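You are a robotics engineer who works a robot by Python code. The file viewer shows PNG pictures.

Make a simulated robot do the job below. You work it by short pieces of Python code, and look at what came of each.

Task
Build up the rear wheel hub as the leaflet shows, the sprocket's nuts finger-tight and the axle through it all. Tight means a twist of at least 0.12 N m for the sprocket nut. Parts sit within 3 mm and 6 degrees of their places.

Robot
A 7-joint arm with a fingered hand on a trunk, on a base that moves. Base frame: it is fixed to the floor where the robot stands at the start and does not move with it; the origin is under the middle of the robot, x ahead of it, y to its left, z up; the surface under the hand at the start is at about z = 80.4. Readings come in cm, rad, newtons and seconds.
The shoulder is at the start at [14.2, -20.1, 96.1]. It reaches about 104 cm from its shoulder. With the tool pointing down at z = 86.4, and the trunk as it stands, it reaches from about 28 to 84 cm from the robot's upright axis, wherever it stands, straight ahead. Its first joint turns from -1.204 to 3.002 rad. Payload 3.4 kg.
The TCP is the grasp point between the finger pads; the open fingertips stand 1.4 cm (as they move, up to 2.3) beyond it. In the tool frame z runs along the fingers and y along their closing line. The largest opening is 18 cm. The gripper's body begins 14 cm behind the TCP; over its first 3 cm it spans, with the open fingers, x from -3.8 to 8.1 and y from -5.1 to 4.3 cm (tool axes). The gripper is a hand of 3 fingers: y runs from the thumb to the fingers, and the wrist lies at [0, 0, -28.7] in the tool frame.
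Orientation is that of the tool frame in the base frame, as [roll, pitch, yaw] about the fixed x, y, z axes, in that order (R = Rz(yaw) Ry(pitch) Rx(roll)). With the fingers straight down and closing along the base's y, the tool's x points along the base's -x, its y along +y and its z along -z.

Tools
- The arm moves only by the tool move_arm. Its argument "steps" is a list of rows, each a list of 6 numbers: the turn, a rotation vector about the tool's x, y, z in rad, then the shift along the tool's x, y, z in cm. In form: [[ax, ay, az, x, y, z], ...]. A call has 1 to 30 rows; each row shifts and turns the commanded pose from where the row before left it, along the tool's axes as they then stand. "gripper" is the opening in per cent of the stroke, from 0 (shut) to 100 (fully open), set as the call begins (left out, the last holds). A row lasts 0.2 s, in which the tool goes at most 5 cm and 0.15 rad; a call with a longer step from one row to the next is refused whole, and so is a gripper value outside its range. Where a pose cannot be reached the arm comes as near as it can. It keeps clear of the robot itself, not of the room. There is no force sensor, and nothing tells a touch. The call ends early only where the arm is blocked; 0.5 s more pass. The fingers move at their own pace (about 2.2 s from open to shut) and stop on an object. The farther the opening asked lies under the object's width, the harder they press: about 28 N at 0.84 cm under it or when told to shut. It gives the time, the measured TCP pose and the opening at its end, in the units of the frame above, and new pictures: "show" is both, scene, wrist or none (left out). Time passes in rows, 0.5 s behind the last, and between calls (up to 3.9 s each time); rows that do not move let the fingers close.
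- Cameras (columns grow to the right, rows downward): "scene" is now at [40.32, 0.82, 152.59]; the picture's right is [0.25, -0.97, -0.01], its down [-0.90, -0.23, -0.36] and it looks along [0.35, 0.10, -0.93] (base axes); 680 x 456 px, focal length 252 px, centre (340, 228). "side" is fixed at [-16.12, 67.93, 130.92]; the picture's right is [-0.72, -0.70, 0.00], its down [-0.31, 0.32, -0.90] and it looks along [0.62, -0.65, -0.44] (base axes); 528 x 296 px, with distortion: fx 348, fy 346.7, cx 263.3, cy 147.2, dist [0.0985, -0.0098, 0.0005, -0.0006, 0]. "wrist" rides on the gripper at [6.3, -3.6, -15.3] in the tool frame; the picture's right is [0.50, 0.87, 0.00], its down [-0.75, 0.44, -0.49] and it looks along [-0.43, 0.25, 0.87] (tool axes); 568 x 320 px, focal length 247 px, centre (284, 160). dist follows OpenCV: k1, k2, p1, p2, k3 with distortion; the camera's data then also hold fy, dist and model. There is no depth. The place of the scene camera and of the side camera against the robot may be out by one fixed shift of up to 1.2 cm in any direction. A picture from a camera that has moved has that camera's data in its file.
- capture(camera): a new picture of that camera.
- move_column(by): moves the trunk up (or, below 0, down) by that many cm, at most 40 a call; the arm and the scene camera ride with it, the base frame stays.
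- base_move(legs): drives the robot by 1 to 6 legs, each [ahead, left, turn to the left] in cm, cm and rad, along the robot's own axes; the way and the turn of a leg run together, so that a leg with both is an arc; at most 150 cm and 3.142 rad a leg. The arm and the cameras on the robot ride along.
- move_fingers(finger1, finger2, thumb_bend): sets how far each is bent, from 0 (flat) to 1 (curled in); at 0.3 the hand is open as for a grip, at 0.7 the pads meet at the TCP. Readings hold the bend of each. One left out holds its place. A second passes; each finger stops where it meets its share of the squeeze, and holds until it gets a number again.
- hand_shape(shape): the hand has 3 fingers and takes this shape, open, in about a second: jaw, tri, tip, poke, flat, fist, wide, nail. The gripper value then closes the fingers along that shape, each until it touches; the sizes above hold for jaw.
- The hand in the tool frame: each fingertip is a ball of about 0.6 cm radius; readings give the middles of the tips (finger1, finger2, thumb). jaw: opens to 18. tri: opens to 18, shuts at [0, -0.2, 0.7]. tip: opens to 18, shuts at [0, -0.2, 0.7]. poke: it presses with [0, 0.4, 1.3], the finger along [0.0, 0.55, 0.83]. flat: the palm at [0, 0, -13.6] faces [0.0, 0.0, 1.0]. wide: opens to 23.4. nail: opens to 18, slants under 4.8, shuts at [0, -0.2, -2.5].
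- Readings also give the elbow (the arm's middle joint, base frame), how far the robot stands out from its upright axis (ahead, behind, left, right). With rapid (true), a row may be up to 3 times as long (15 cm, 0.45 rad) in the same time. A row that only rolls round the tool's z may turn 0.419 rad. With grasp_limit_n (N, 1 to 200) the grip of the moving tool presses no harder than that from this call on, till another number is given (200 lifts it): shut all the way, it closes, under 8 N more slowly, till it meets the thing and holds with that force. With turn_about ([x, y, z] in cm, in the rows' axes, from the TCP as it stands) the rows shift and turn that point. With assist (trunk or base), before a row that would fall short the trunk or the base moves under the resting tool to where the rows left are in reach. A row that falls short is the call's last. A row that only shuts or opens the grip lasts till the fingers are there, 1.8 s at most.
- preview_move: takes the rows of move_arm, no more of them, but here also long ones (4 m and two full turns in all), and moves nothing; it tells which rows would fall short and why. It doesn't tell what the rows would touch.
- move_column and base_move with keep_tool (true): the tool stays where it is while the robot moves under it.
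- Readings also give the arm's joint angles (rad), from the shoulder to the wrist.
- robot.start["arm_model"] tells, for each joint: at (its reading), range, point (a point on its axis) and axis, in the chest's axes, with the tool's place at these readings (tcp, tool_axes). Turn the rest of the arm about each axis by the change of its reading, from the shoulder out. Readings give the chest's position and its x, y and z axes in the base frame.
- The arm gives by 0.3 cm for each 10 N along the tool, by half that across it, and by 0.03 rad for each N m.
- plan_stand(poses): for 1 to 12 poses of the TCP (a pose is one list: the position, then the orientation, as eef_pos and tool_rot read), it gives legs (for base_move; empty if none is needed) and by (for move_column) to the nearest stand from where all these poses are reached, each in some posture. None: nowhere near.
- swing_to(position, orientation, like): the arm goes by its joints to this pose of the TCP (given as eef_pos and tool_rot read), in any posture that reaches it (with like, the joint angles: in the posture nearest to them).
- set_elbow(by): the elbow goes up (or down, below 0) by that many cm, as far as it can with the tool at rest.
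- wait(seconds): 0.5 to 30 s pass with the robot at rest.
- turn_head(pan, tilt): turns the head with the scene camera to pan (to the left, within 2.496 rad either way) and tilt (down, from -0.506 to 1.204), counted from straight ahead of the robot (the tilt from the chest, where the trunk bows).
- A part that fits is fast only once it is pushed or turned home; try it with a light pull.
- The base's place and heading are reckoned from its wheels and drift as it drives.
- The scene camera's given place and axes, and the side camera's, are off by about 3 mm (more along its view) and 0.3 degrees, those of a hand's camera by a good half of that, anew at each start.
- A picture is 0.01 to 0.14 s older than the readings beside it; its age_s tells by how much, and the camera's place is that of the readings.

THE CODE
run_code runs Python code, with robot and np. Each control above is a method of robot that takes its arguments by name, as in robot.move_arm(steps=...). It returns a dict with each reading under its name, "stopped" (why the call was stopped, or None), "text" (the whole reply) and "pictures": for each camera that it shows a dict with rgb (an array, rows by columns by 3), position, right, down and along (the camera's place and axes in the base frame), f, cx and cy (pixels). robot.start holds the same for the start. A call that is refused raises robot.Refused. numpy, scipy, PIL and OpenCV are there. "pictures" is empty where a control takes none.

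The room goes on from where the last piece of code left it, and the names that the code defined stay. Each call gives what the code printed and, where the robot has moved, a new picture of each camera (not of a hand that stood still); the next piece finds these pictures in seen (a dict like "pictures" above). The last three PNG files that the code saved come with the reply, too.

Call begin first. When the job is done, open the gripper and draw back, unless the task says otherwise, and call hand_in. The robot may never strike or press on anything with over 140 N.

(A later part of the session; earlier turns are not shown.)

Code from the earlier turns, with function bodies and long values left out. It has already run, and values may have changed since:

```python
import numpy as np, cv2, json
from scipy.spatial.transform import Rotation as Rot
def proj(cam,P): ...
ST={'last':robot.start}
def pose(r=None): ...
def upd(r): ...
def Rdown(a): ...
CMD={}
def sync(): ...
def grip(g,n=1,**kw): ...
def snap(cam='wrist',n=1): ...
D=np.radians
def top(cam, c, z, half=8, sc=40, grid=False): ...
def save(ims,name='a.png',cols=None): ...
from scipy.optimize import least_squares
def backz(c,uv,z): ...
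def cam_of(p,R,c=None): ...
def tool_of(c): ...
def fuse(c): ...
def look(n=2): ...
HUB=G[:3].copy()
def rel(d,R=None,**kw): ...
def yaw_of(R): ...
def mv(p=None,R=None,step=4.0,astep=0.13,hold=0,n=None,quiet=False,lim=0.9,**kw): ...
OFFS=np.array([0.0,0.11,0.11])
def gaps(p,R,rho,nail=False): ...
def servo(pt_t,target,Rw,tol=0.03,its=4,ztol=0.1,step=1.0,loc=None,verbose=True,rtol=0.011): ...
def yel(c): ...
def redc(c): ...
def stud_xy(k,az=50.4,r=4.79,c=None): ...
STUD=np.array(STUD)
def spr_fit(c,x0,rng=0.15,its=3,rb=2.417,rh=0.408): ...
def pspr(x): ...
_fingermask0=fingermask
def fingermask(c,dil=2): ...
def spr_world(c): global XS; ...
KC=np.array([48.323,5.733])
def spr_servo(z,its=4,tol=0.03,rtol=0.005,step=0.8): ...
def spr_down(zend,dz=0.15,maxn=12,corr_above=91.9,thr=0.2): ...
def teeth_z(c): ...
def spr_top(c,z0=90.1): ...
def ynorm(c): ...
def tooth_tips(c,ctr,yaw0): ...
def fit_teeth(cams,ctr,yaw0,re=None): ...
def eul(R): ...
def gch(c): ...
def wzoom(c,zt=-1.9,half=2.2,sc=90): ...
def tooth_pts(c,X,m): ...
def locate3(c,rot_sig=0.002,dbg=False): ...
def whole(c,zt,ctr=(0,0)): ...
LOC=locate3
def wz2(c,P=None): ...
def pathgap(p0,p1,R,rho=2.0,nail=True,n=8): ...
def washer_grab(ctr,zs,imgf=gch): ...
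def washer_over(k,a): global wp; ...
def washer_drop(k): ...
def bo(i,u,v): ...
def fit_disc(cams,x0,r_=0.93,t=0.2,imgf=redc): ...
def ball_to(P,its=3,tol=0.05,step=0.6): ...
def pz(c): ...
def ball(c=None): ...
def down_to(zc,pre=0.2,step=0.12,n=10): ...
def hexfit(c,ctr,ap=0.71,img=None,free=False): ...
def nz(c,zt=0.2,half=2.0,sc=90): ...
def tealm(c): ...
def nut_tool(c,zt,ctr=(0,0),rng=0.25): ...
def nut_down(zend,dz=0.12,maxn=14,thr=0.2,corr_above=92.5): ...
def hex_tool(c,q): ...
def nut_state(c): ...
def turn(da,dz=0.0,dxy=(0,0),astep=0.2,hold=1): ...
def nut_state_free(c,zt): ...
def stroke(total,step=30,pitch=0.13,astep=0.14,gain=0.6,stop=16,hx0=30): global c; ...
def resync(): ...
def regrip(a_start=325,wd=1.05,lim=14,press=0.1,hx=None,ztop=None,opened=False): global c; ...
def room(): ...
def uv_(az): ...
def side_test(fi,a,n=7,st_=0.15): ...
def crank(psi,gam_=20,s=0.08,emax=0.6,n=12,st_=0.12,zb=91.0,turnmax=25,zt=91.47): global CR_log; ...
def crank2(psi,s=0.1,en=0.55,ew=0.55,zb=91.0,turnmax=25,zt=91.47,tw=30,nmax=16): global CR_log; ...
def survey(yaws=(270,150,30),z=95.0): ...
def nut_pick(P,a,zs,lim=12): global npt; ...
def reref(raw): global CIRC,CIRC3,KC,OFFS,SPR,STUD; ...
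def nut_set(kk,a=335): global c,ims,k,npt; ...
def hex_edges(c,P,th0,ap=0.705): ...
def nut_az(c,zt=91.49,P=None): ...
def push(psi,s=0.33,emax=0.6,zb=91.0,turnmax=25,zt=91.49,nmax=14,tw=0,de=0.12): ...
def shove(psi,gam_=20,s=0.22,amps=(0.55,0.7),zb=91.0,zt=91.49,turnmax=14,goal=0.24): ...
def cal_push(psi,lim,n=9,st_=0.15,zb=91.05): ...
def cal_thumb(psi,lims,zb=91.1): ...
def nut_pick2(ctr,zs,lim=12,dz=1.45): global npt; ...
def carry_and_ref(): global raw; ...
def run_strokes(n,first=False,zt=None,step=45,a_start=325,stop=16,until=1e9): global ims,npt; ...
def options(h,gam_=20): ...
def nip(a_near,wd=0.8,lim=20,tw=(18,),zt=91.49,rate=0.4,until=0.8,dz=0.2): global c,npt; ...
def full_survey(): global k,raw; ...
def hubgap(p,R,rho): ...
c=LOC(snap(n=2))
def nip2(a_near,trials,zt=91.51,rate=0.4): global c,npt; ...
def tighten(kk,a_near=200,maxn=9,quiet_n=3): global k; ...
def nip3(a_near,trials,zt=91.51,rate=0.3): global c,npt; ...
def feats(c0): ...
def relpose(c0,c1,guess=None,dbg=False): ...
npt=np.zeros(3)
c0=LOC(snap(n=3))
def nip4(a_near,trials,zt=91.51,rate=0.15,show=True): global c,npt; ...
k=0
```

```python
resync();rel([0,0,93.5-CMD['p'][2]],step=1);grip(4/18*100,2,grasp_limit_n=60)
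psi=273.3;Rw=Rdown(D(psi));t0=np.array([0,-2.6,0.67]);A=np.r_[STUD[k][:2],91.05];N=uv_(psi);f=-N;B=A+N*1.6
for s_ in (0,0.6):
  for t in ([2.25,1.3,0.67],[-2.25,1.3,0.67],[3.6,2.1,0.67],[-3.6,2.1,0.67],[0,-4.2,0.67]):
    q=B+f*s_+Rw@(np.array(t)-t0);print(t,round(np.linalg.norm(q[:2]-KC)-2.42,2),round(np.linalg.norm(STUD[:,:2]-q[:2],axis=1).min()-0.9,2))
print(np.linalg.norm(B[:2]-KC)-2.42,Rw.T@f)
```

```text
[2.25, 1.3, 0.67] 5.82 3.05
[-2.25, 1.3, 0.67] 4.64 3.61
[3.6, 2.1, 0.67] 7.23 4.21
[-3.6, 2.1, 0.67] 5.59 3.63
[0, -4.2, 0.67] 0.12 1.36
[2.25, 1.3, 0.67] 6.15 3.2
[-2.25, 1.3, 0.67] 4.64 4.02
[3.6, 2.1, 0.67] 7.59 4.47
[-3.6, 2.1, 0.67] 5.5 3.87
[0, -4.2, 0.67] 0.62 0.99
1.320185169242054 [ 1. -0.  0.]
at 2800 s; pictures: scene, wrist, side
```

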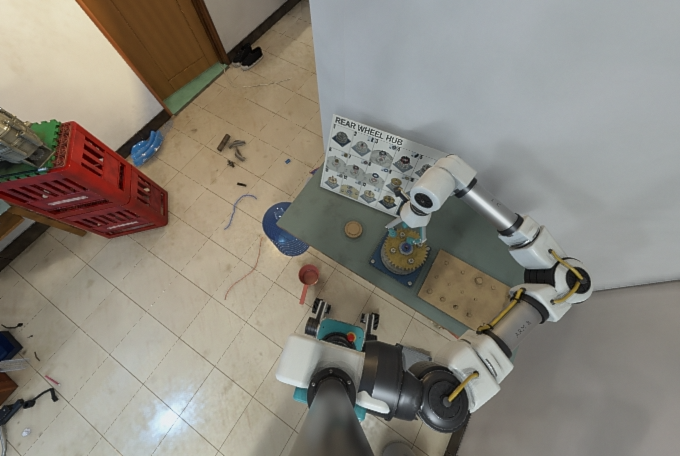

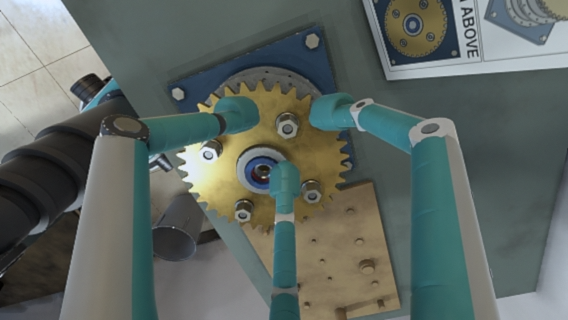

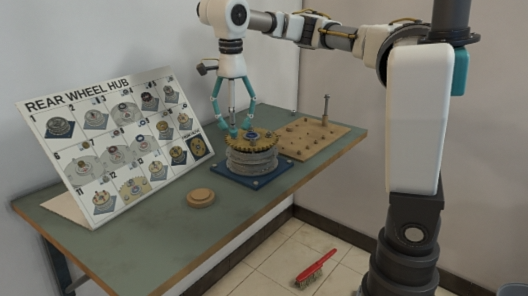

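```python
psi=333.3;Rw=Rdown(D(psi));N=uv_(psi);f=-N;B=A+N*1.65
for s_ in (0,0.7):
  for t in ([2.25,1.3,0.67],[-2.25,1.3,0.67],[3.6,2.1,0.67],[-3.6,2.1,0.67],[0,-4.2,0.67]):
    q=B+f*s_+Rw@(np.array(t)-t0);assert np.linalg.norm(q[:2]-KC)-2.42>0.95,(t,q)
mv(B-Rw@t0+[0,0,2.0],Rw,astep=0.15,quiet=True,hold=1)
for amp in (0.42,0.5,0.62,0.46):
    c=servo(t0,B,Rw,tol=0.04,its=4,verbose=False,rtol=0.03)
    mv(CMD['p']+f*amp,step=0.2,hold=0,quiet=True);cA=snap();cA2=snap()
    grip(6.8/18*100,1);cB=snap(n=2);cA=LOC(cA);x=relpose(cA,cB);p2,R2=tool_of(cA);F=R2.T@x[:3]*[66.7,66.7,33];x2=relpose(cA,cA2)
    print(amp,'ball n',round((p2+R2@t0-A)@N,2),'F',F.round(1),'lever twist',round(F[0]*0.026,3),'gauge',round(-x[5]/0.03,3),'tilt',(R2.T@x[3:]*1000).round(1),'drift',x2[:3])
    mv(CMD['p']-f*amp,step=0.4,hold=0,quiet=True);grip(4/18*100,1)
rel([0,0,2.0],step=1);c=LOC(snap(n=2));print(nut_az(c,91.51))
```

```text
0.42 ball n 1.36 F [3.5 2.2 1.7] lever twist 0.092 gauge -0.015 tilt [-0.6  1.9 -0.4] drift [-0.001 -0.001 -0.001]
0.5 ball n 1.43 F [12.5  1.2  3.9] lever twist 0.325 gauge -0.104 tilt [-2.6  6.2 -3.1] drift [-0.001  0.    -0.002]
0.62 ball n 1.38 F [10.7  3.4  5.7] lever twist 0.279 gauge -0.128 tilt [-2.5  8.  -3.8] drift [ 0.001 -0.001 -0.002]
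0.46 ball n 1.42 F [7.4 1.4 1.8] lever twist 0.193 gauge -0.093 tilt [-0.1  4.  -2.8] drift [ 0.001 -0.001 -0.002]
(np.float64(33.91727407774233), array([51.418,  9.447, 91.51 ]))
at 2826 s; pictures: scene, wrist, side
```

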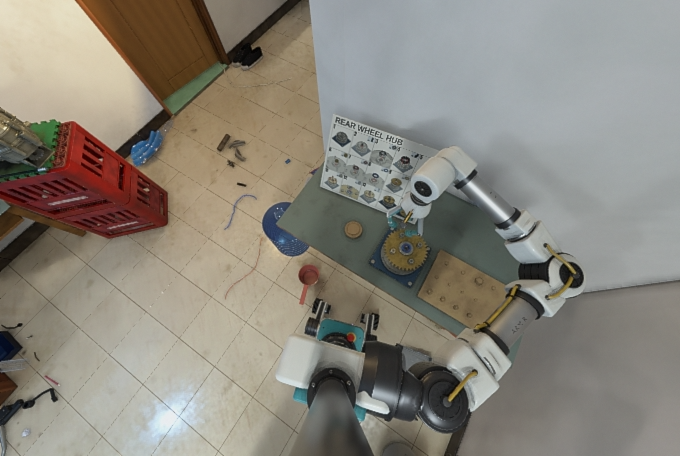

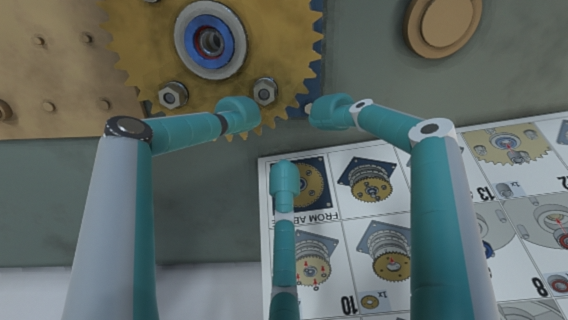

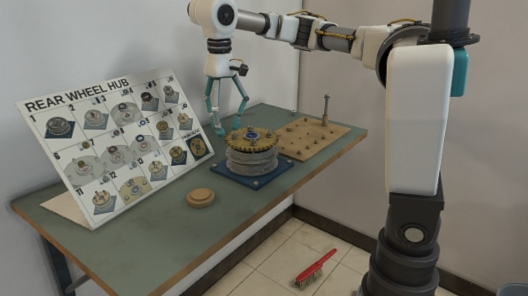

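```python
def nip5(a_near,trials,zt=91.51,rate=0.4,need=7):
    """trials: (pre, twist, limit, width, dz, side push, rows to wait); twists only if the fingers lead"""
    global npt,c
    npt=np.array([-0.01,0.04,0.0]);resync();im=[]
    if np.linalg.norm(CMD['p'][:2]-STUD[k][:2])>0.5 or CMD['p'][2]>92.5:
        if CMD['p'][2]<93.3:rel([0,0,93.5-CMD['p'][2]],step=1)
        mv(np.r_[STUD[k][:2]-OFFS[:2],93.3],Rdown(D(a_near)),astep=0.15,quiet=True,hold=1);grip(2.4/18*100,2)
    c=LOC(snap(n=2));h0,P=nut_az(c,zt);h=h0;print('stud',k,'nut',round(h0,1));G=[]
    azf=lambda t:((np.degrees(np.arctan2(t[:,1],t[:,0]))-[30,150,270]+180)%360-180).round(0)
    for pre,t_,lim,wd,dz,lat,nw in trials:
        a=a_near+((h-30-a_near+30)%60-30)+pre
        da=(a-np.degrees(yaw_of(CMD['R']))+180)%360-180
        if abs(da)>8:turn(da,0,astep=0.3,hold=0)
        c=servo(npt,np.r_[P[:2],zt+dz],Rdown(D(a)),tol=0.04,its=4,ztol=0.06,rtol=0.02,verbose=False);p,R=tool_of(c)
        grip(wd/18*100,nw,grasp_limit_n=lim);t0=np.array(ST['last']['fingertips']);dxy=np.zeros(2);t=t0
        if azf(t0)[:2].mean()>=need:
            dxy=(Rdown(D(a-t_*0.7))@[lat,0,0])[:2]
            turn(-t_,0,dxy,astep=rate,hold=0);t=np.array(ST['last']['fingertips'])
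        c=snap();grip(2.5/18*100,1);c=LOC(c);p2,R2=tool_of(c);im.append(nz(c,0.15,1.5,80))
        rel(np.r_[-dxy,0.15],hold=0);c=LOC(snap(n=2));hh,P=nut_az(c,zt);g=(hh-h+45)%60-45;h+=g;im.append(nz(c,0.3,1.5,80));G.append(-g)
        print(f'{(pre,t_,lim,lat,nw)} z {p[2]:.2f} rho0 {np.hypot(t0[:,0],t0[:,1]).round(2)} az0 {azf(t0)} rho {np.hypot(t[:,0],t[:,1]).round(2)} az {azf(t)} shift {(R2.T@(p2-p)).round(2)} | gain {-g:.1f} az {h%60:.1f}')
    save(im,'a.png',cols=min(8,len(im)));return h%60,G
grip(2.4/18*100,2,grasp_limit_n=20);V=full_survey()
k=0;_=nip5(200,[(22,46,24,0.5,0.13,0.1,3),(22,46,24,0.5,0.13,0.1,6),(25,46,24,0.5,0.13,0.1,3),(20,46,26,0.3,0.13,0.1,3)])
```

```text
n 56 0 [] med 0.62 [0.004 0.177 0.141] [-1.1  0.3  2.3]
n 49 2 [] med 0.58 [-0.005  0.229  0.021] [0.4 0.  2.3]
n 50 2 [] med 0.58 [0.085 0.168 0.072] [-0.3 -0.5  2. ]
[48.331  5.945 90.128] tilt [ 0.04 -0.  ] yaw 5.76 re 7.186 [30, 28, 31] 0.19
[48.343  5.889 91.05   1.599] n [72, 72, 72] med 0.021
OFFS [0.025 0.192 0.077] dyaw 0.07 shift [0.026 0.162] sprocket [0.02  0.168]
0 [51.394  9.589 91.505  0.417] [-0.01 -0.  ] az [34.9 34.4 33.9] rel. to sprocket 28.7
1 [44.664  8.934 91.527  0.415] [ 0.   -0.01] az [56.7 56.6 56.8] rel. to sprocket 51.0
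2 [45.32   2.207 91.521  0.416] [0.02 0.  ] az [35.4 35.8 36.6] rel. to sprocket 30.1
3 [52.053  2.86  91.516  0.417] [0.01 0.02] az [28.4 27.8 27.8] rel. to sprocket 22.0
stud 0 nut 34.8
(22, 46, 24, 0.1, 3) z 91.65 rho0 [0.82 0.9  0.59] az0 [15. 18.  2.] rho [0.91 0.8  0.59] az [-36. -32.   2.] shift [-0.05 -0.04 -0.05] | gain 1.9 az 32.8
(22, 46, 24, 0.1, 6) z 91.65 rho0 [0.92 1.08 0.79] az0 [2. 1. 1.] rho [0.92 1.08 0.79] az [2. 1. 1.] shift [ 0.11 -0.03 -0.04] | gain -1.2 az 34.1
(25, 46, 24, 0.1, 3) z 91.75 rho0 [0.94 1.04 0.9 ] az0 [2. 4. 2.] rho [0.94 1.04 0.9 ] az [2. 4. 2.] shift [-0.05  0.09  0.17] | gain -0.2 az 34.2
(20, 46, 26, 0.1, 3) z 91.73 rho0 [1.03 0.8  0.57] az0 [-4.  5.  5.] rho [1.03 0.8  0.57] az [-4.  5.  5.] shift [-0.05 -0.16  0.21] | gain -0.1 az 34.4
at 2874 s; pictures: scene, wrist, side, b.png, a.png
```

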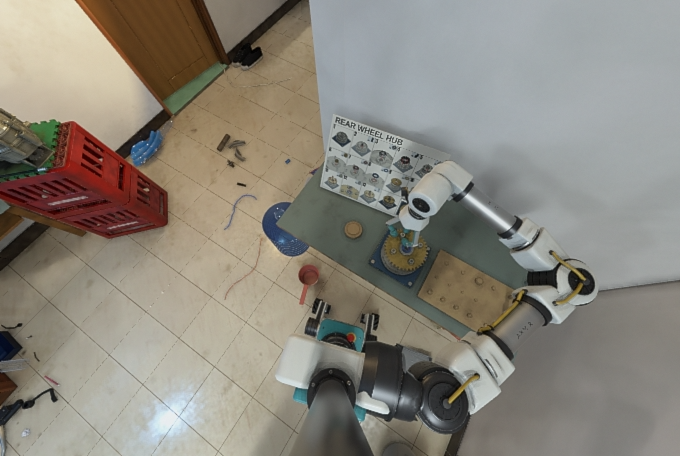

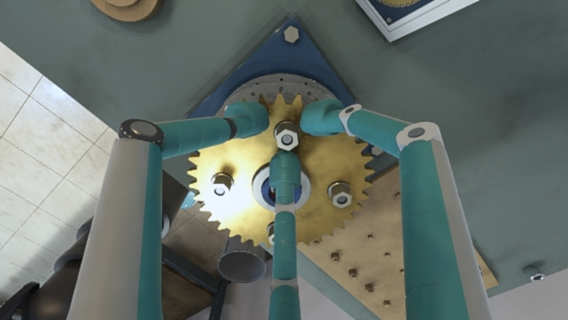

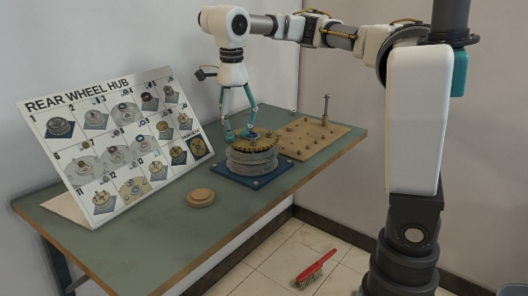

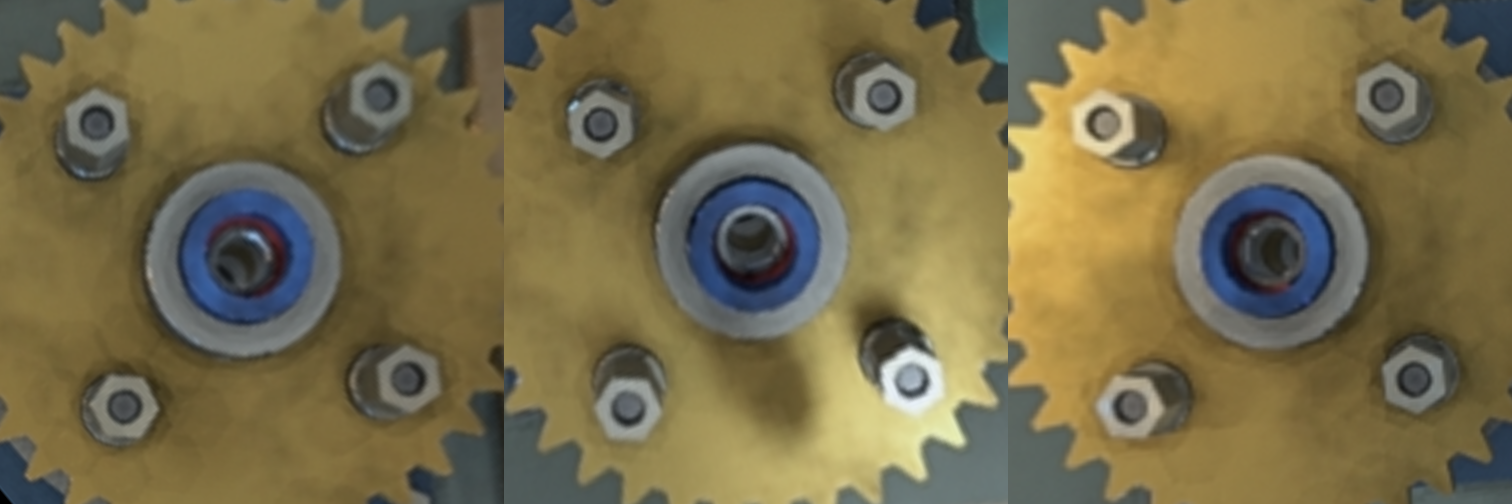

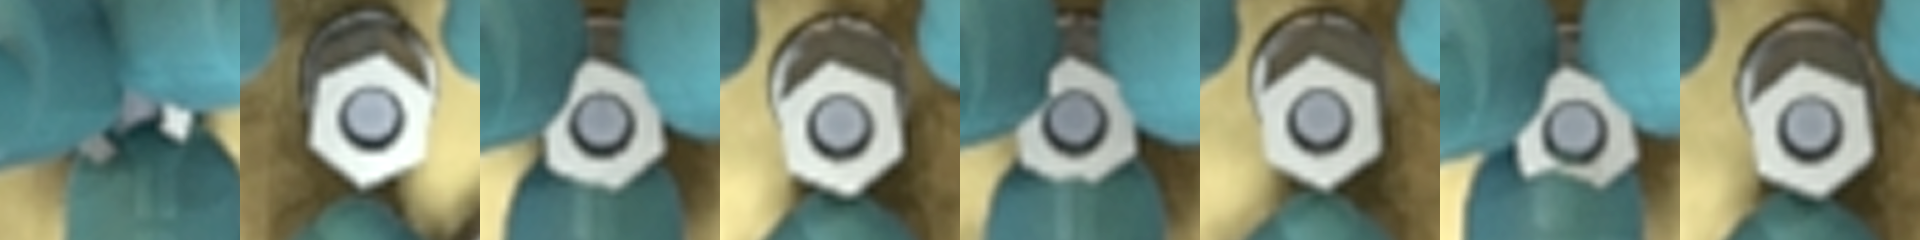

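```python
k=0
for an in (140,80,310):
    _=nip5(an,[(15,42,24,0.5,0.14,0.1,3),(10,38,21,0.6,0.14,0.1,3)],need=-99)
resync();rel([0,0,93.6-CMD['p'][2]],step=1);k=2
for an in (310,200,100):
    _=nip5(an,[(15,42,24,0.5,0.14,0.1,3),(10,38,21,0.6,0.14,0.1,3)],need=-99)
V=full_survey()
```

```text
stud 0 nut 34.3
(15, 42, 24, 0.1, 3) z 91.62 rho0 [1.01 1.08 0.8 ] az0 [10.  8.  5.] rho [1.1  0.92 0.71] az [-26. -43.  -2.] shift [-0.14 -0.06 -0.09] | gain 0.2 az 34.1
(10, 38, 21, 0.1, 3) z 91.63 rho0 [0.72 0.81 0.66] az0 [12. 11. -1.] rho [0.74 0.86 0.78] az [-29. -24.  -2.] shift [ 0.02  0.03 -0.06] | gain 5.3 az 28.8
stud 0 nut 28.9
(15, 42, 24, 0.1, 3) z 91.70 rho0 [0.77 1.14 0.92] az0 [1. 3. 2.] rho [0.96 0.94 0.94] az [-31. -48.  -2.] shift [-0.17 -0.02 -0.06] | gain -0.6 az 29.5
(10, 38, 21, 0.1, 3) z 91.74 rho0 [0.95 1.19 0.74] az0 [-0.  3. -5.] rho [1.17 1.23 0.71] az [-30. -39.   5.] shift [-0.01 -0.12  0.11] | gain -0.0 az 29.5
stud 0 nut 29.4
t: 2909.7
eef_pos: [51.52, 9.27, 91.57]
tool_rot: [3.138, -0.008, 2.941]
width: 2.33
shape: tri
bend: [0.64, 0.64, 0.65]
fingertips: [[1.64, 0.98, 0.73], [-1.6, 0.82, 0.65], [-0.05, -1.97, 0.7]]
joint angles: [2.534, 0.532, -2.55, 1.941, -0.956, 0.988, 3.021]
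elbow: [45.51, -21.2, 138.74]
out of reach, approached as far as the arm can: row 1 (row 1: joint 3, 7 at its end (1 is at the shoulder); short by 0.1 cm and 0.105 rad)
joints allow a turn about the tool's z of: [0.0, -6.109]
trunk travel l
Traceback (most recent call last):
  File "code254", line 3, in <module>
    _=nip5(an,[(15,42,24,0.5,0.14,0.1,3),(10,38,21,0.6,0.14,0.1,3)],need=-99)
  File "code253", line 14, in nip5
    c=servo(npt,np.r_[P[:2],zt+dz],Rdown(D(a)),tol=0.04,its=4,ztol=0.06,rtol=0.02,verbose=False);p,R=tool_of(c)
  File "code102", line 9, in servo
    mv(CMD['p']+d*g_+R@pt_t-Rn@R@pt_t,Rn@CMD['R'],hold=2,quiet=True,step=step)
    ~~^^^^^^^^^^^^^^^^^^^^^^^^^^^^^^^^^^^^^^^^^^^^^^^^^^^^^^^^^^^^^^^^^^^^^^^^
  File "code46", line 20, in mv
    print(r['text'][:500]);upd(robot.wait(seconds=0.5));sync();raise Short(f'{e} {er}')
                                                               ^^^^^^^^^^^^^^^^^^^^^^^^
Short: [0.283 0.054 0.072] [0.01  0.007 1.079]
at 2910 s; pictures: scene, wrist, side, a.png
```

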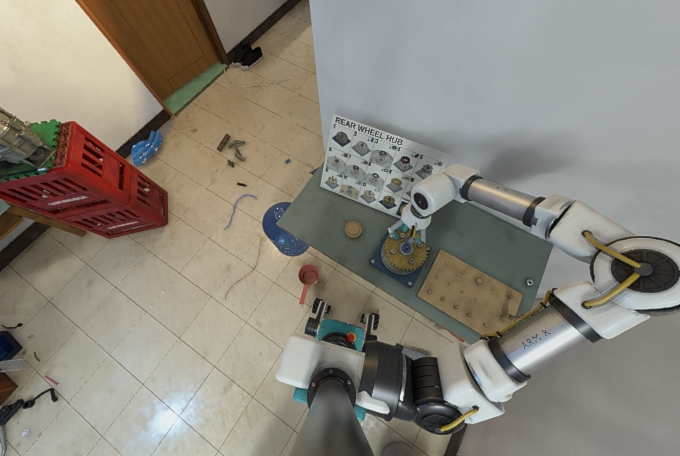

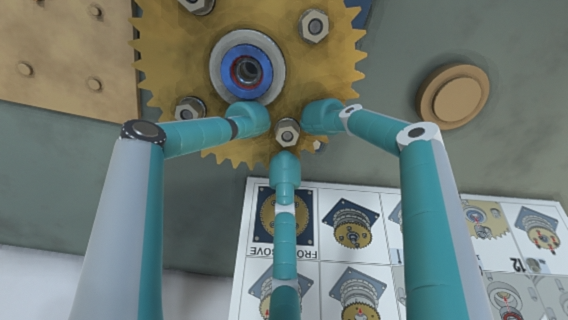

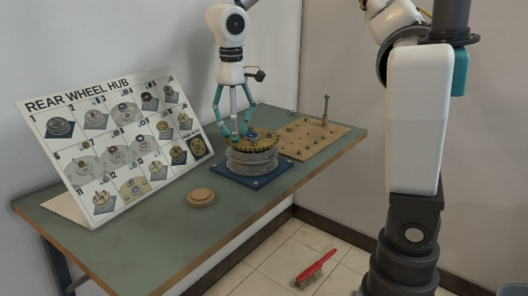

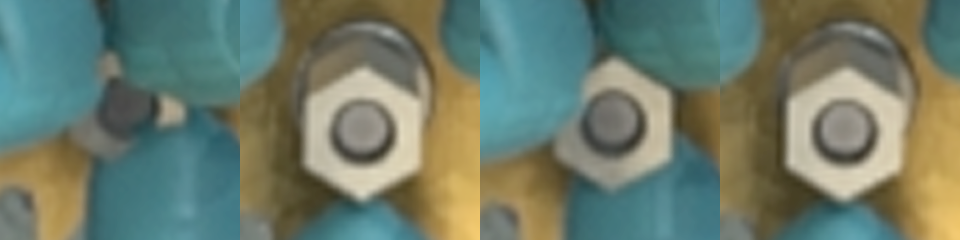

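```python
p,R=pose();a=np.degrees(yaw_of(R))%360;print(a,p)
sync();rel([0,0,4.5],step=1,lim=1.2);npt=np.zeros(3)
for i in range(4):
    turn(50,astep=0.15);print(np.degrees(yaw_of(pose()[1]))%360,ST['last']['joint angles'],ST['last']['elbow'])
```

```text
348.5052408073523 [51.56  9.27 91.48]
38.13490718649659 [2.375, 0.696, -2.19, 1.897, -1.115, 1.304, 2.274] [47.79, -25.0, 133.31]
88.09707732619549 [2.288, 0.731, -2.072, 1.888, -1.171, 1.381, 1.435] [48.9, -25.62, 130.61]
138.11875451029465 [2.196, 0.756, -1.96, 1.885, -1.227, 1.445, 0.59] [49.98, -26.01, 128.6]
188.42224189449058 [2.168, 0.77, -1.892, 1.888, -1.244, 1.492, -0.271] [50.58, -26.1, 126.9]
at 2919 s; pictures: scene, wrist, side
```

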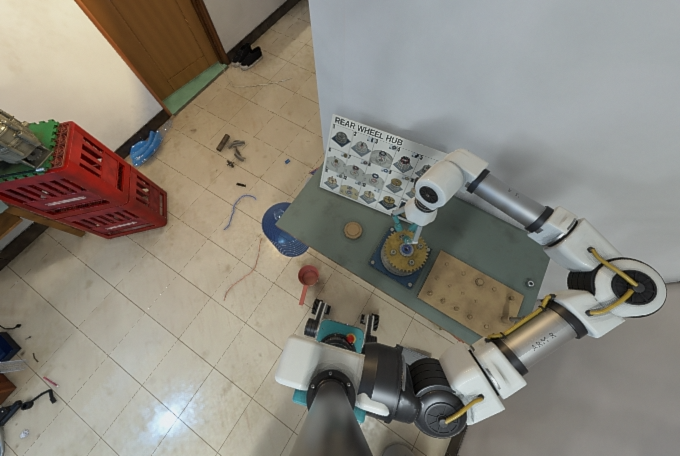

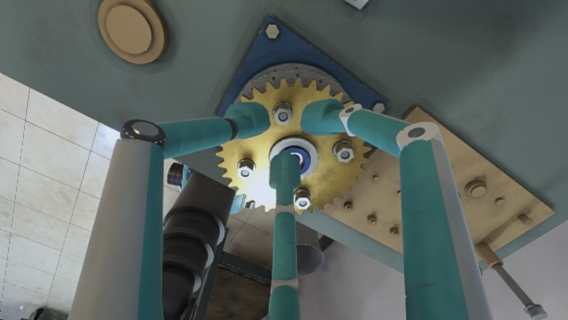

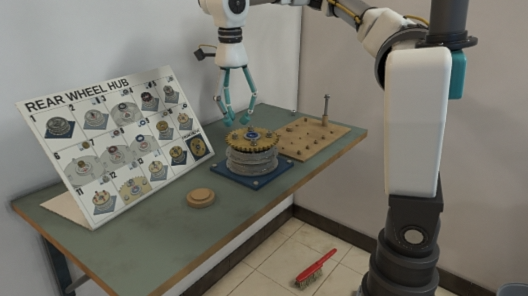

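```python
mv([48.3,5.6,96],Rdown(D(190)),quiet=True,hold=1);upd(robot.set_elbow(by=-10));print(ST['last']['elbow']);resync();V=full_survey()
def nip6(kk,a_near=200,maxn=9,pre=12,t_=38,lim=22,wd=0.55,dz=0.13,lat=0.08,zt=91.51):
    global npt,c,k
    k=kk;npt=np.array([-0.01,0.04,0.0]);resync()
    if CMD['p'][2]<93.3:rel([0,0,93.5-CMD['p'][2]],step=1)
    grip(2.4/18*100,2);mv(np.r_[STUD[k][:2]-OFFS[:2],93.3],Rdown(D(a_near)),astep=0.15,quiet=True,hold=1)
    c=LOC(snap(n=2));h0,P=nut_az(c,zt);h=h0;print('stud',k,'nut',round(h0,1));still=0
    azf=lambda t:((np.degrees(np.arctan2(t[:,1],t[:,0]))-[30,150,270]+180)%360-180).round(0)
    for j in range(maxn):
        a=a_near+((h-30-a_near+30)%60-30)+pre;da=a-np.degrees(yaw_of(CMD['R']))%360
        if abs(da)>8:turn(da,0,astep=0.3,hold=0)
        c=servo(npt,np.r_[P[:2],zt+dz],Rdown(D(a)),tol=0.05,its=3,ztol=0.06,rtol=0.03,verbose=False);p,R=tool_of(c)
        grip(wd/18*100,3,grasp_limit_n=lim);t0=np.array(ST['last']['fingertips']);r0=np.hypot(t0[:,0],t0[:,1])
        if r0.mean()>0.9 and j<maxn-1:
            grip(2.4/18*100,1);print('   shallow',r0.round(2),round(p[2],2));continue
        dxy=(Rdown(D(a-t_*0.7))@[lat,0,0])[:2];turn(-t_,0,dxy,astep=0.4,hold=0);t=np.array(ST['last']['fingertips'])
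        grip(2.5/18*100,1);rel(np.r_[-dxy,0.15],hold=0);c=LOC(snap(n=2));hh,P=nut_az(c,zt);g=(hh-h+45)%60-45;h+=g
        print(f'z {p[2]:.2f} rho0 {r0.round(2)} az0 {azf(t0)} rho {np.hypot(t[:,0],t[:,1]).round(2)} az {azf(t)} | gain {-g:.1f} az {h%60:.1f}')
        still=still+1 if -g<2 else 0
        if still>=2:break
    resync();rel([0,0,93.6-CMD['p'][2]],step=1)
nip6(0,140);nip6(2,200)
```

```text
[51.93, -28.74, 116.38]
n 58 0 [] med 0.54 [0.041 0.21  0.047] [0.  0.1 2.3]
n 45 3 [] med 0.57 [0.006 0.241 0.046] [ 0.7 -1.1  4.3]
n 53 2 [] med 0.32 [0.033 0.178 0.112] [-0.5 -0.3  1.3]
[48.259  5.843 90.093] tilt [0.12 0.03] yaw 5.92 re 7.186 [30, 29, 31] 0.16
[48.277  5.793 91.05   1.59 ] n [72, 72, 72] med 0.022
OFFS [0.026 0.209 0.067] dyaw 0.23 shift [-0.04   0.066] sprocket [-0.052  0.065]
0 [51.307  9.494 91.527  0.415] [-0.02 -0.01] az [29.  30.2 29.6] rel. to sprocket 23.7
1 [44.59   8.818 91.533  0.416] [ 0.01 -0.02] az [56.7 56.7 57.6] rel. to sprocket 50.8
2 [45.261  2.097 91.525  0.415] [ 0.02 -0.01] az [36.2 36.2 36.7] rel. to sprocket 30.3
3 [51.986  2.775 91.53   0.418] [0.   0.02] az [28.5 28.1 26.8] rel. to sprocket 22.1
stud 0 nut 30.1
   shallow [0.96 1.09 0.94] 91.62
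   shallow [1.07 1.15 1.  ] 91.61
   shallow [0.96 1.1  0.68] 91.63
   shallow [0.99 1.13 0.91] 91.64
z 91.64 rho0 [0.79 1.01 0.67] az0 [6. 3. 4.] rho [0.97 0.88 0.74] az [-28. -34.   0.] | gain 0.9 az 29.3
   shallow [0.99 1.07 1.01] 91.66
   shallow [0.98 1.1  0.97] 91.66
   shallow [0.99 1.15 1.02] 91.64
z 91.63 rho0 [1.05 1.12 1.03] az0 [ 5.  6. -3.] rho [0.99 0.83 0.72] az [-35. -46.  -3.] | gain 0.2 az 29.1
stud 2 nut 36.6
   shallow [1.03 0.96 0.84] 91.64
   shallow [1.01 1.   0.76] 91.65
   shallow [1.06 0.85 0.83] 91.66
   shallow [0.94 0.99 0.93] 91.63
   shallow [0.97 1.04 0.83] 91.65
   shallow [1.06 0.97 0.76] 91.65
   shallow [1.07 1.09 0.81] 91.64
z 91.63 rho0 [0.9  0.91 0.78] az0 [5. 4. 1.] rho [1.14 0.8  0.62] az [-32. -66.   0.] | gain -2.6 az 39.2
z 91.65 rho0 [0.93 0.87 0.67] az0 [ 1. 13. -3.] rho [1.12 0.8  0.67] az [-24. -22.  -3.] | gain 10.0 az 29.3
at 3013 s; pictures: scene, wrist, side, b.png
```

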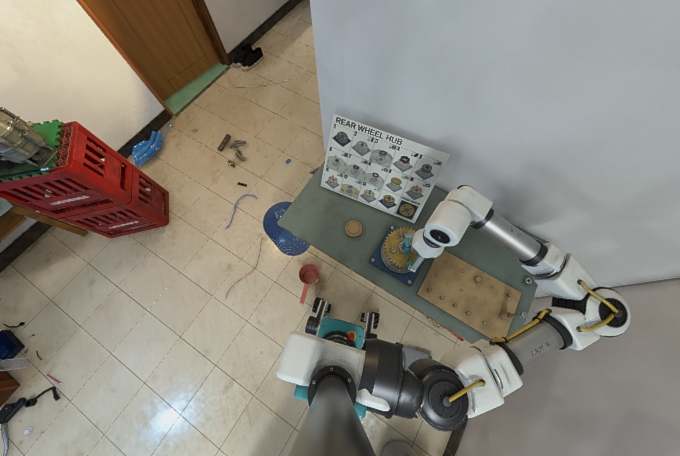

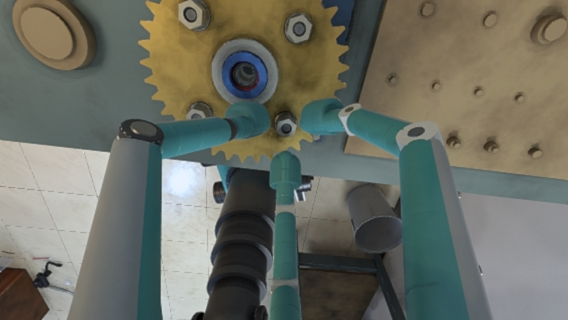

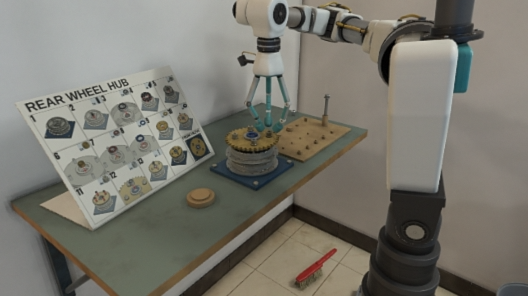

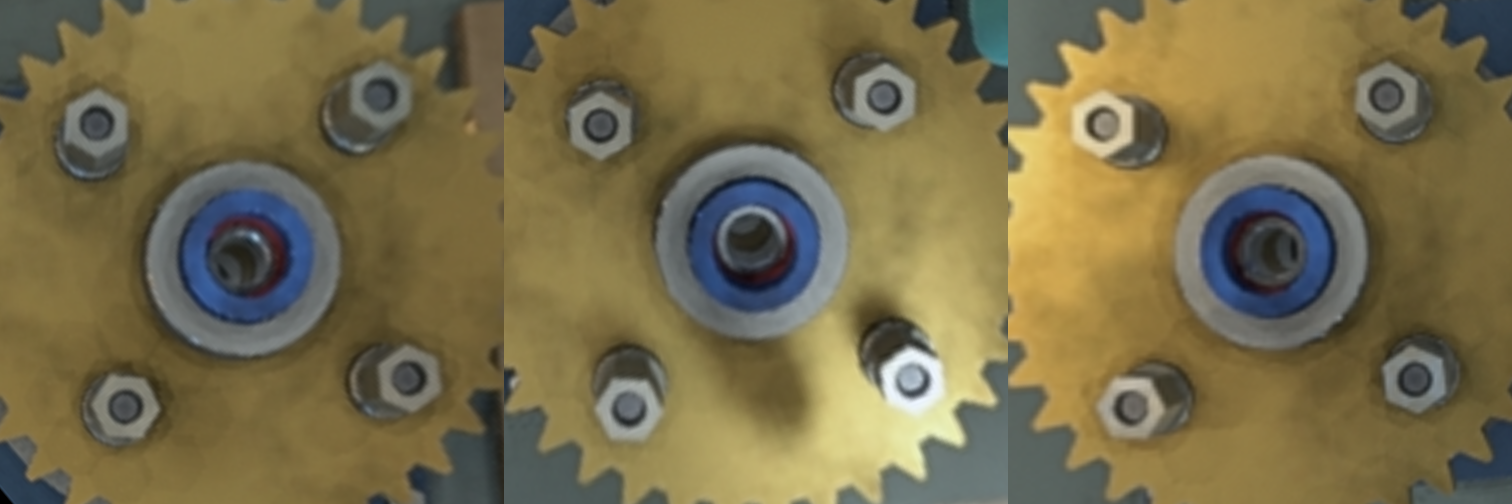

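```python
def nip7(kk,yaws=(200,140,260),maxn=12,quiet_n=5,pre=12,t_=37,lim=22,wd=0.5,dz=0.14,lat=0.05,zt=91.51):
    global npt,c,k
    k=kk;npt=np.array([-0.01,0.04,0.0]);resync()
    if CMD['p'][2]<93.3:rel([0,0,93.5-CMD['p'][2]],step=1)
    grip(2.4/18*100,2);mv(np.r_[STUD[k][:2]-OFFS[:2],93.3],Rdown(D(yaws[0])),astep=0.15,quiet=True,hold=1)
    c=LOC(snap(n=2));h0,P=nut_az(c,zt);h=h0;print('stud',k,'nut',round(h0,1));still=0;best=h0
    azf=lambda t:((np.degrees(np.arctan2(t[:,1],t[:,0]))-[30,150,270]+180)%360-180).round(0)
    for j in range(maxn):
        an=yaws[(j//2)%len(yaws)];a=an+((h-30-an+30)%60-30)+pre;da=a-np.degrees(yaw_of(CMD['R']))%360
        if abs(da)>8:turn(da,0,astep=0.3,hold=0)
        c=servo(npt,np.r_[P[:2],zt+dz],Rdown(D(a)),tol=0.05,its=3,ztol=0.06,rtol=0.03,verbose=False);p,R=tool_of(c)
        grip(wd/18*100,3,grasp_limit_n=lim);t0=np.array(ST['last']['fingertips']);r0=np.hypot(t0[:,0],t0[:,1])
        dxy=(Rdown(D(a-t_*0.7))@[lat,0,0])[:2];turn(-t_,0,dxy,astep=0.4,hold=0);t=np.array(ST['last']['fingertips'])
        grip(2.5/18*100,1);rel(np.r_[-dxy,0.15],hold=0);c=LOC(snap(n=2));hh,P=nut_az(c,zt);g=(hh-h+45)%60-45;h+=g
        print(f'a {a:.0f} z {p[2]:.2f} rho0 {r0.round(2)} tz {t0[:,2].round(2)} az0 {azf(t0)} rho {np.hypot(t[:,0],t[:,1]).round(2)} az {azf(t)} | gain {-g:.1f} az {h%60:.1f}')
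        still=still+1 if best-h<2 else 0;best=min(best,h)
        if still>=quiet_n and h-best<2:break
    resync();rel([0,0,93.6-CMD['p'][2]],step=1);print('== stud',kk,'gain',round(h0-h,1))
V=full_survey();nip7(0);V=full_survey();nip7(2);V=full_survey()
```

```text
n 60 2 [] med 0.47 [0.003 0.143 0.115] [-0.4 -0.3  2.8]
n 46 2 [] med 0.65 [-0.02  0.17  0.16] [0.2 0.5 3. ]
n 55 1 [] med 0.47 [-0.01   0.125  0.148] [0.1 0.  1.9]
[48.328  5.794 90.092] tilt [-0.01  0.2 ] yaw 6.75 re 7.186 [31, 29, 31] 0.24
[48.331  5.732 91.05   1.598] n [72, 72, 72] med 0.027
OFFS [-0.007  0.151  0.128] dyaw 1.06 shift [0.014 0.005] sprocket [0.017 0.017]
0 [51.312  9.48  91.524  0.416] [-0.01 -0.01] az [31.  30.5 31.3] rel. to sprocket 24.2
1 [44.602  8.706 91.533  0.415] [ 0.01 -0.02] az [56.8 58.1 57.2] rel. to sprocket 50.5
2 [45.376  1.997 91.523  0.416] [ 0.03 -0.  ] az [30.7 30.9 29.5] rel. to sprocket 23.9
3 [52.087  2.774 91.528  0.418] [0.   0.02] az [28.4 29.3 28.2] rel. to sprocket 21.6
stud 0 nut 30.6
a 193 z 91.66 rho0 [1.13 1.06 0.94] tz [0.5  0.57 0.63] az0 [8. 7. 4.] rho [1.34 1.09 0.94] az [-25. -38.   4.] | gain -0.3 az 30.9
a 193 z 91.69 rho0 [1.03 1.11 0.84] tz [0.55 0.59 0.6 ] az0 [ 4.  3. -1.] rho [1.23 1.14 0.84] az [-27. -33.  -1.] | gain -0.1 az 31.0
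a 133 z 91.63 rho0 [1.18 0.99 0.96] tz [0.54 0.67 0.6 ] az0 [ 5. -4.  1.] rho [0.94 1.   0.73] az [-35. -39.  -5.] | gain 1.1 az 29.9
a 132 z 91.63 rho0 [1.03 1.09 1.03] tz [0.59 0.72 0.64] az0 [ 8.  3. -4.] rho [1.21 1.06 1.03] az [-25. -34.  -4.] | gain -0.8 az 30.7
a 253 z 91.64 rho0 [0.8  0.77 0.7 ] tz [0.62 0.61 0.49] az0 [10. 13.  2.] rho [0.92 0.71 0.7 ] az [-24. -34.   2.] | gain 2.6 az 28.1
== stud 0 gain 2.5
n 59 2 [] med 0.66 [0.082 0.13  0.099] [ 0.6 -0.3  2.1]
n 52 1 [] med 0.57 [0.027 0.1   0.011] [-0.3 -0.3  1.6]
n 52 2 [] med 0.45 [-0.011  0.134  0.04 ] [-0.5  0.8  1.4]
[48.379  5.807 90.091] tilt [ 0.14 -0.09] yaw 4.62 re 7.186 [31, 29, 30] 0.23
[48.388  5.74  91.05   1.595] n [72, 72, 72] med 0.018
OFFS [0.031 0.122 0.049] dyaw -1.07 shift [0.071 0.013] sprocket [0.068 0.029]
0 [51.505  9.376 91.522  0.415] [-0.01 -0.  ] az [28.2 28.5 28.9] rel. to sprocket 23.9
1 [44.769  8.852 91.538  0.416] [ 0.   -0.02] az [55.4 55.4 55.8] rel. to sprocket 50.8
2 [45.294  2.124 91.527  0.415] [0.02 0.01] az [28.  28.  27.6] rel. to sprocket 23.3
3 [52.032  2.643 91.51   0.419] [0.01 0.02] az [27.  27.5 26.3] rel. to sprocket 22.4
stud 2 nut 27.7
a 190 z 91.66 rho0 [0.99 0.98 0.87] tz [0.71 0.69 0.65] az0 [-0.  1.  0.] rho [1.22 1.07 0.89] az [-30. -37.   4.] | gain -0.7 az 28.3
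a 190 z 91.63 rho0 [0.9  0.95 0.82] tz [0.69 0.66 0.47] az0 [ 1.  5. -1.] rho [1.01 0.94 0.49] az [-67. -68.  -7.] | gain -3.4 az 31.7
a 134 z 91.67 rho0 [1.02 1.13 0.91] tz [0.61 0.68 0.51] az0 [ 9.  4. -2.] rho [0.71 0.81 0.62] az [-42. -46.  -4.] | gain 0.9 az 30.9
a 133 z 91.65 rho0 [1.07 1.12 0.94] tz [0.43 0.43 0.4 ] az0 [-30. -21.  -2.] rho [1.14 1.32 0.69] az [-95. -75.  -2.] | gain -0.0 az 30.9
a 253 z 91.71 rho0 [1.02 1.14 0.97] tz [0.61 0.62 0.55] az0 [ 9.  4. -2.] rho [0.97 0.94 0.66] az [-29. -37.   1.] | gain -1.1 az 32.0
a 254 z 91.67 rho0 [1.09 1.16 0.9 ] tz [0.6  0.73 0.57] az0 [ 6.  4. -5.] rho [1.33 1.1  0.94] az [-27. -33.  -4.] | gain 0.5 az 31.5
a 193 z 91.61 rho0 [0.92 0.93 0.87] tz [0.6  0.58 0.52] az0 [-0. -0.  1.] rho [1.38 1.04 0.71] az [-21. -51.   0.] | gain -0.8 az 32.3
a 194 z 91.67 rho0 [0.95 1.   0.82] tz [0.67 0.73 0.47] az0 [ 8.  2. -1.] rho [1.07 1.11 0.82] az [-24. -39.  -1.] | gain 0.7 az 31.6
a 134 z 91.70 rho0 [0.88 1.08 0.82] tz [0.57 0.66 0.62] az0 [4. 2. 0.] rho [0.93 0.91 0.64] az [-31. -37.   3.] | gain 1.0 az 30.5
a 133 z 91.70 rho0 [0.95 1.12 0.76] tz [0.55 0.61 0.48] az0 [-0. -4.  1.] rho [1.17 0.96 0.59] az [-41. -53.  -4.] | gain -0.7 az 31.2
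a 253 z 91.70 rho0 [1.01 1.22 0.91] tz [0.63 0.67 0.63] az0 [11.  0.  3.] rho [0.89 0.95 0.62] az [-33. -48.   2.] | gain -0.8 az 32.1
a 254 z 91.64 rho0 [0.82 0.84 0.66] tz [0.45 0.69 0.39] az0 [ 8.  8. -3.] rho [1.03 0.79 0.62] az [-28. -29.  -1.] | gain -0.4 az 32.5
== stud 2 gain -4.8
n 59 1 [] med 0.67 [-0.003  0.109  0.121] [ 0.2 -0.2  1.7]
n 47 2 [] med 0.5 [-0.058  0.182  0.097] [0.3 0.5 3.2]
n 53 2 [] med 0.6 [0.005 0.123 0.079] [-1.3 -0.   1.5]
[48.387  5.819 90.117] tilt [0.06 0.15] yaw 7.34 re 7.186 [31, 29, 31] 0.2
[48.396  5.758 91.05   1.595] n [72, 72, 72] med 0.017
OFFS [-0.016  0.137  0.091] dyaw 1.65 shift [0.079 0.031] sprocket [0.076 0.042]
0 [51.337  9.538 91.522  0.417] [-0.01 -0.  ] az [31.7 30.9 31.2] rel. to sprocket 23.8
1 [44.633  8.691 91.542  0.416] [ 0.   -0.02] az [57.8 58.1 57.8] rel. to sprocket 50.5
2 [45.474  1.992 91.515  0.416] [ 0.02 -0.  ] az [33.  32.  33.4] rel. to sprocket 25.7
3 [52.181  2.835 91.512  0.417] [0.   0.02] az [29.3 30.4 29.3] rel. to sprocket 22.0
at 3196 s; pictures: scene, wrist, side, b.png
```

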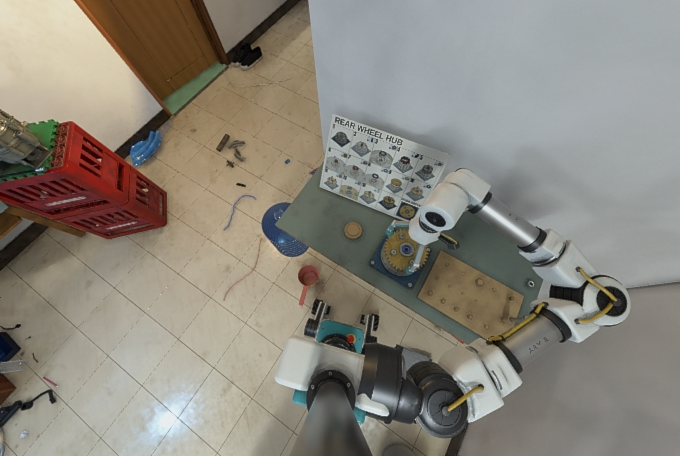

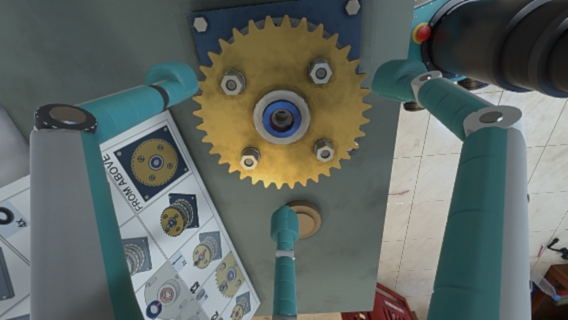

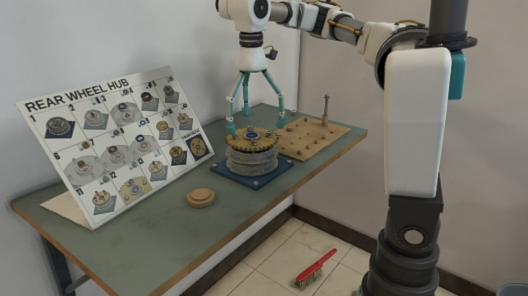

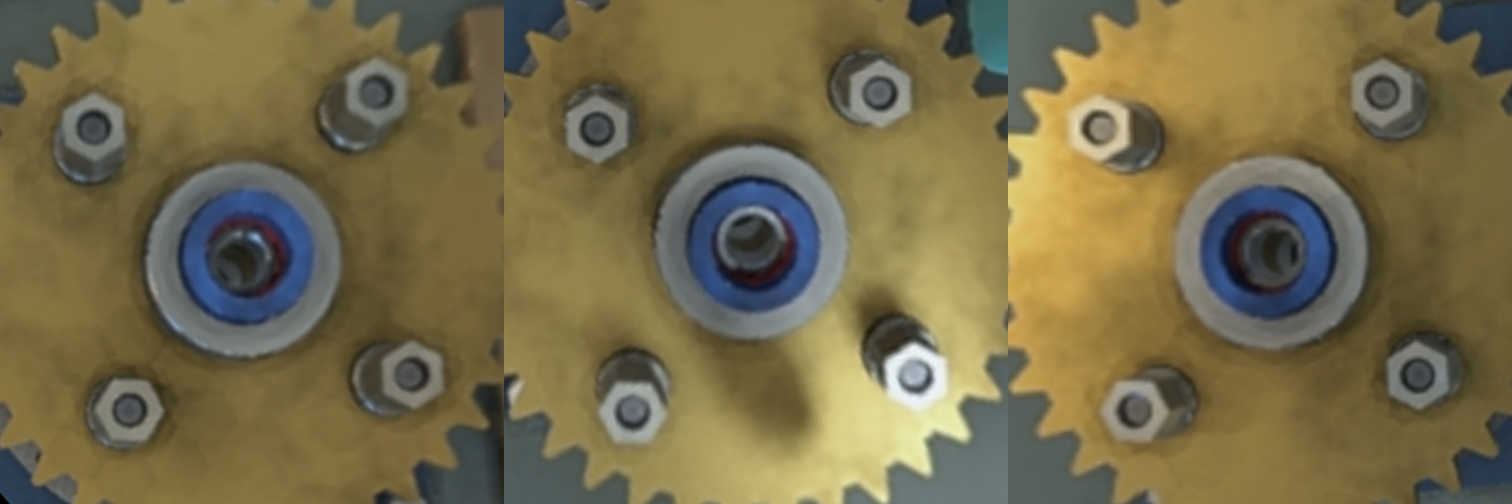

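```python
for a in range(30,340,30):
    print(a,gaps([68.8,-37.2,82],Rdown(D(a)),2.0),gaps([68.8,-37.2,97],Rdown(D(a)),2.0))
```

```text
30 {'leaf': np.float64(40.2), 'wall': np.float64(14.3), 'axle': np.float64(9.7)} {'leaf': np.float64(41.7), 'wall': np.float64(14.3), 'axle': np.float64(13.5)}
60 {'leaf': np.float64(39.0), 'wall': np.float64(14.3), 'axle': np.float64(11.6)} {'leaf': np.float64(41.1), 'wall': np.float64(14.3), 'axle': np.float64(14.5)}
90 {'leaf': np.float64(39.7), 'wall': np.float64(13.1), 'axle': np.float64(12.2)} {'leaf': np.float64(42.2), 'wall': np.float64(13.1), 'axle': np.float64(15.0)}
120 {'leaf': np.float64(42.0), 'wall': np.float64(11.7), 'axle': np.float64(10.3)} {'leaf': np.float64(44.0), 'wall': np.float64(11.7), 'axle': np.float64(13.8)}
150 {'leaf': np.float64(40.2), 'wall': np.float64(10.4), 'axle': np.float64(9.7)} {'leaf': np.float64(41.7), 'wall': np.float64(10.4), 'axle': np.float64(13.5)}
180 {'leaf': np.float64(39.0), 'wall': np.float64(11.0), 'axle': np.float64(11.6)} {'leaf': np.float64(41.1), 'wall': np.float64(11.0), 'axle': np.float64(14.5)}
210 {'leaf': np.float64(38.4), 'wall': np.float64(13.1), 'axle': np.float64(12.2)} {'leaf': np.float64(40.6), 'wall': np.float64(13.1), 'axle': np.float64(15.0)}
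240 {'leaf': np.float64(37.4), 'wall': np.float64(13.7), 'axle': np.float64(10.3)} {'leaf': np.float64(40.2), 'wall': np.float64(13.7), 'axle': np.float64(13.8)}
270 {'leaf': np.float64(38.6), 'wall': np.float64(14.3), 'axle': np.float64(9.7)} {'leaf': np.float64(41.7), 'wall': np.float64(14.3), 'axle': np.float64(13.5)}
300 {'leaf': np.float64(39.0), 'wall': np.float64(14.3), 'axle': np.float64(8.7)} {'leaf': np.float64(41.1), 'wall': np.float64(14.3), 'axle': np.float64(14.5)}
330 {'leaf': np.float64(39.7), 'wall': np.float64(13.1), 'axle': np.float64(8.1)} {'leaf': np.float64(42.2), 'wall': np.float64(13.1), 'axle': np.float64(15.0)}
at 3196 s; pictures: none, as the robot has not moved
```

```python
resync();grip(6/18*100,1);mv([48.3,5.6,99],Rdown(D(280)),quiet=True)
for P in ([56,-8,99],[63,-22,99],[68.8,-36,99],[68.8,-37.2,92]):
    mv(P,Rdown(D(280)),step=3,quiet=True);print(ST['last']['elbow'],ST['last']['joint angles'])
mv([68.8,-37.2,87],Rdown(D(280)),step=2,quiet=True,hold=2);c=look(3);SV=[c];save([top(c,[68.8,-37.2],81.8,4,70,True)],'a.png')
```

```text
[44.83, -39.7, 117.43] [1.81, 1.208, -1.356, 1.925, -1.419, 1.864, -2.171]
[38.61, -44.99, 116.01] [1.772, 1.422, -1.302, 1.695, -1.52, 1.916, -2.632]
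t: 3210.6
eef_pos: [67.59, -33.75, 99.35]
tool_rot: [3.141, 0.004, 1.733]
width: 5.93
shape: tri
bend: [0.57, 0.57, 0.57]
fingertips: [[3.2, 1.81, 0.65], [-3.18, 1.83, 0.67], [0.03, -3.54, 0.64]]
joint angles: [1.721, 1.484, -1.299, 1.412, -1.632, 1.888, -2.991]
elbow: [35.84, -46.83, 117.66]
out of reach, approached as far as the arm can: row 6 (row 6: joint 7 at its end (1 is at the shoulder); short by 2.7 cm and 0.0 rad)
joints allow a turn about the tool's z of: [5.934, 0.0]
trunk travel lef
Traceback (most recent call last):
  File "code259", line 3, in <module>
    mv(P,Rdown(D(280)),step=3,quiet=True);print(ST['last']['elbow'],ST['last']['joint angles'])
    ~~^^^^^^^^^^^^^^^^^^^^^^^^^^^^^^^^^^^
  File "code46", line 20, in mv
    print(r['text'][:500]);upd(robot.wait(seconds=0.5));sync();raise Short(f'{e} {er}')
                                                               ^^^^^^^^^^^^^^^^^^^^^^^^
Short: [-1.21  2.25  0.35] [-0.004 -0.001 -0.012]
at 3211 s; pictures: scene, wrist, side
```

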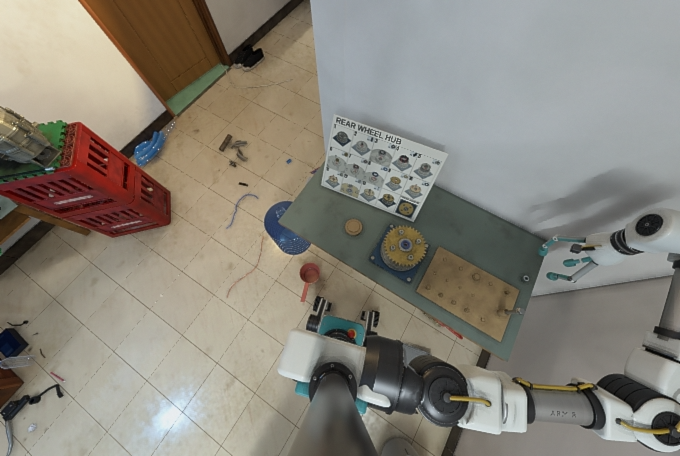

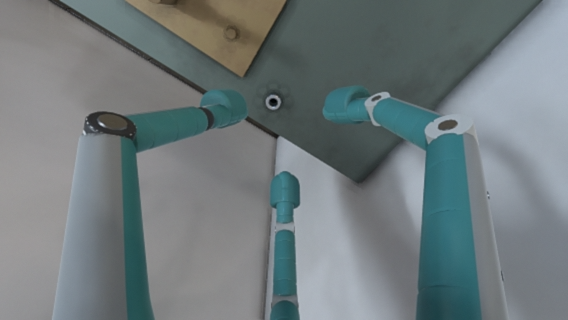

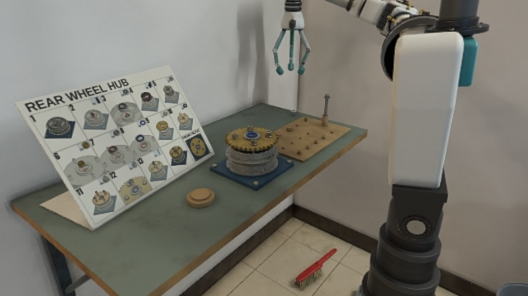

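```python
sync();npt=np.zeros(3);turn(-60,astep=0.15);mv([68.8,-37.2,97],Rdown(D(220)),step=2,quiet=True);print(ST['last']['elbow'],ST['last']['joint angles'])
SV=[]
for a in (220,110,5):
    mv([68.8,-37.2,86.5],Rdown(D(a)),step=2.5,astep=0.15,quiet=True,hold=2);SV.append(look(3));print(ST['last']['elbow'],ST['last']['joint angles'][6])
save([top(c,[68.8,-37.2],81.8,3.5,70,True) for c in SV],'a.png')
```

```text
[35.45, -46.97, 116.26] [1.639, 1.501, -1.241, 1.328, -1.658, 1.854, -2.054]
[34.15, -47.9, 115.21] -2.042
[34.25, -47.78, 114.93] -0.124
[34.44, -47.76, 114.89] 1.707
at 3223 s; pictures: scene, wrist, side, a.png
```

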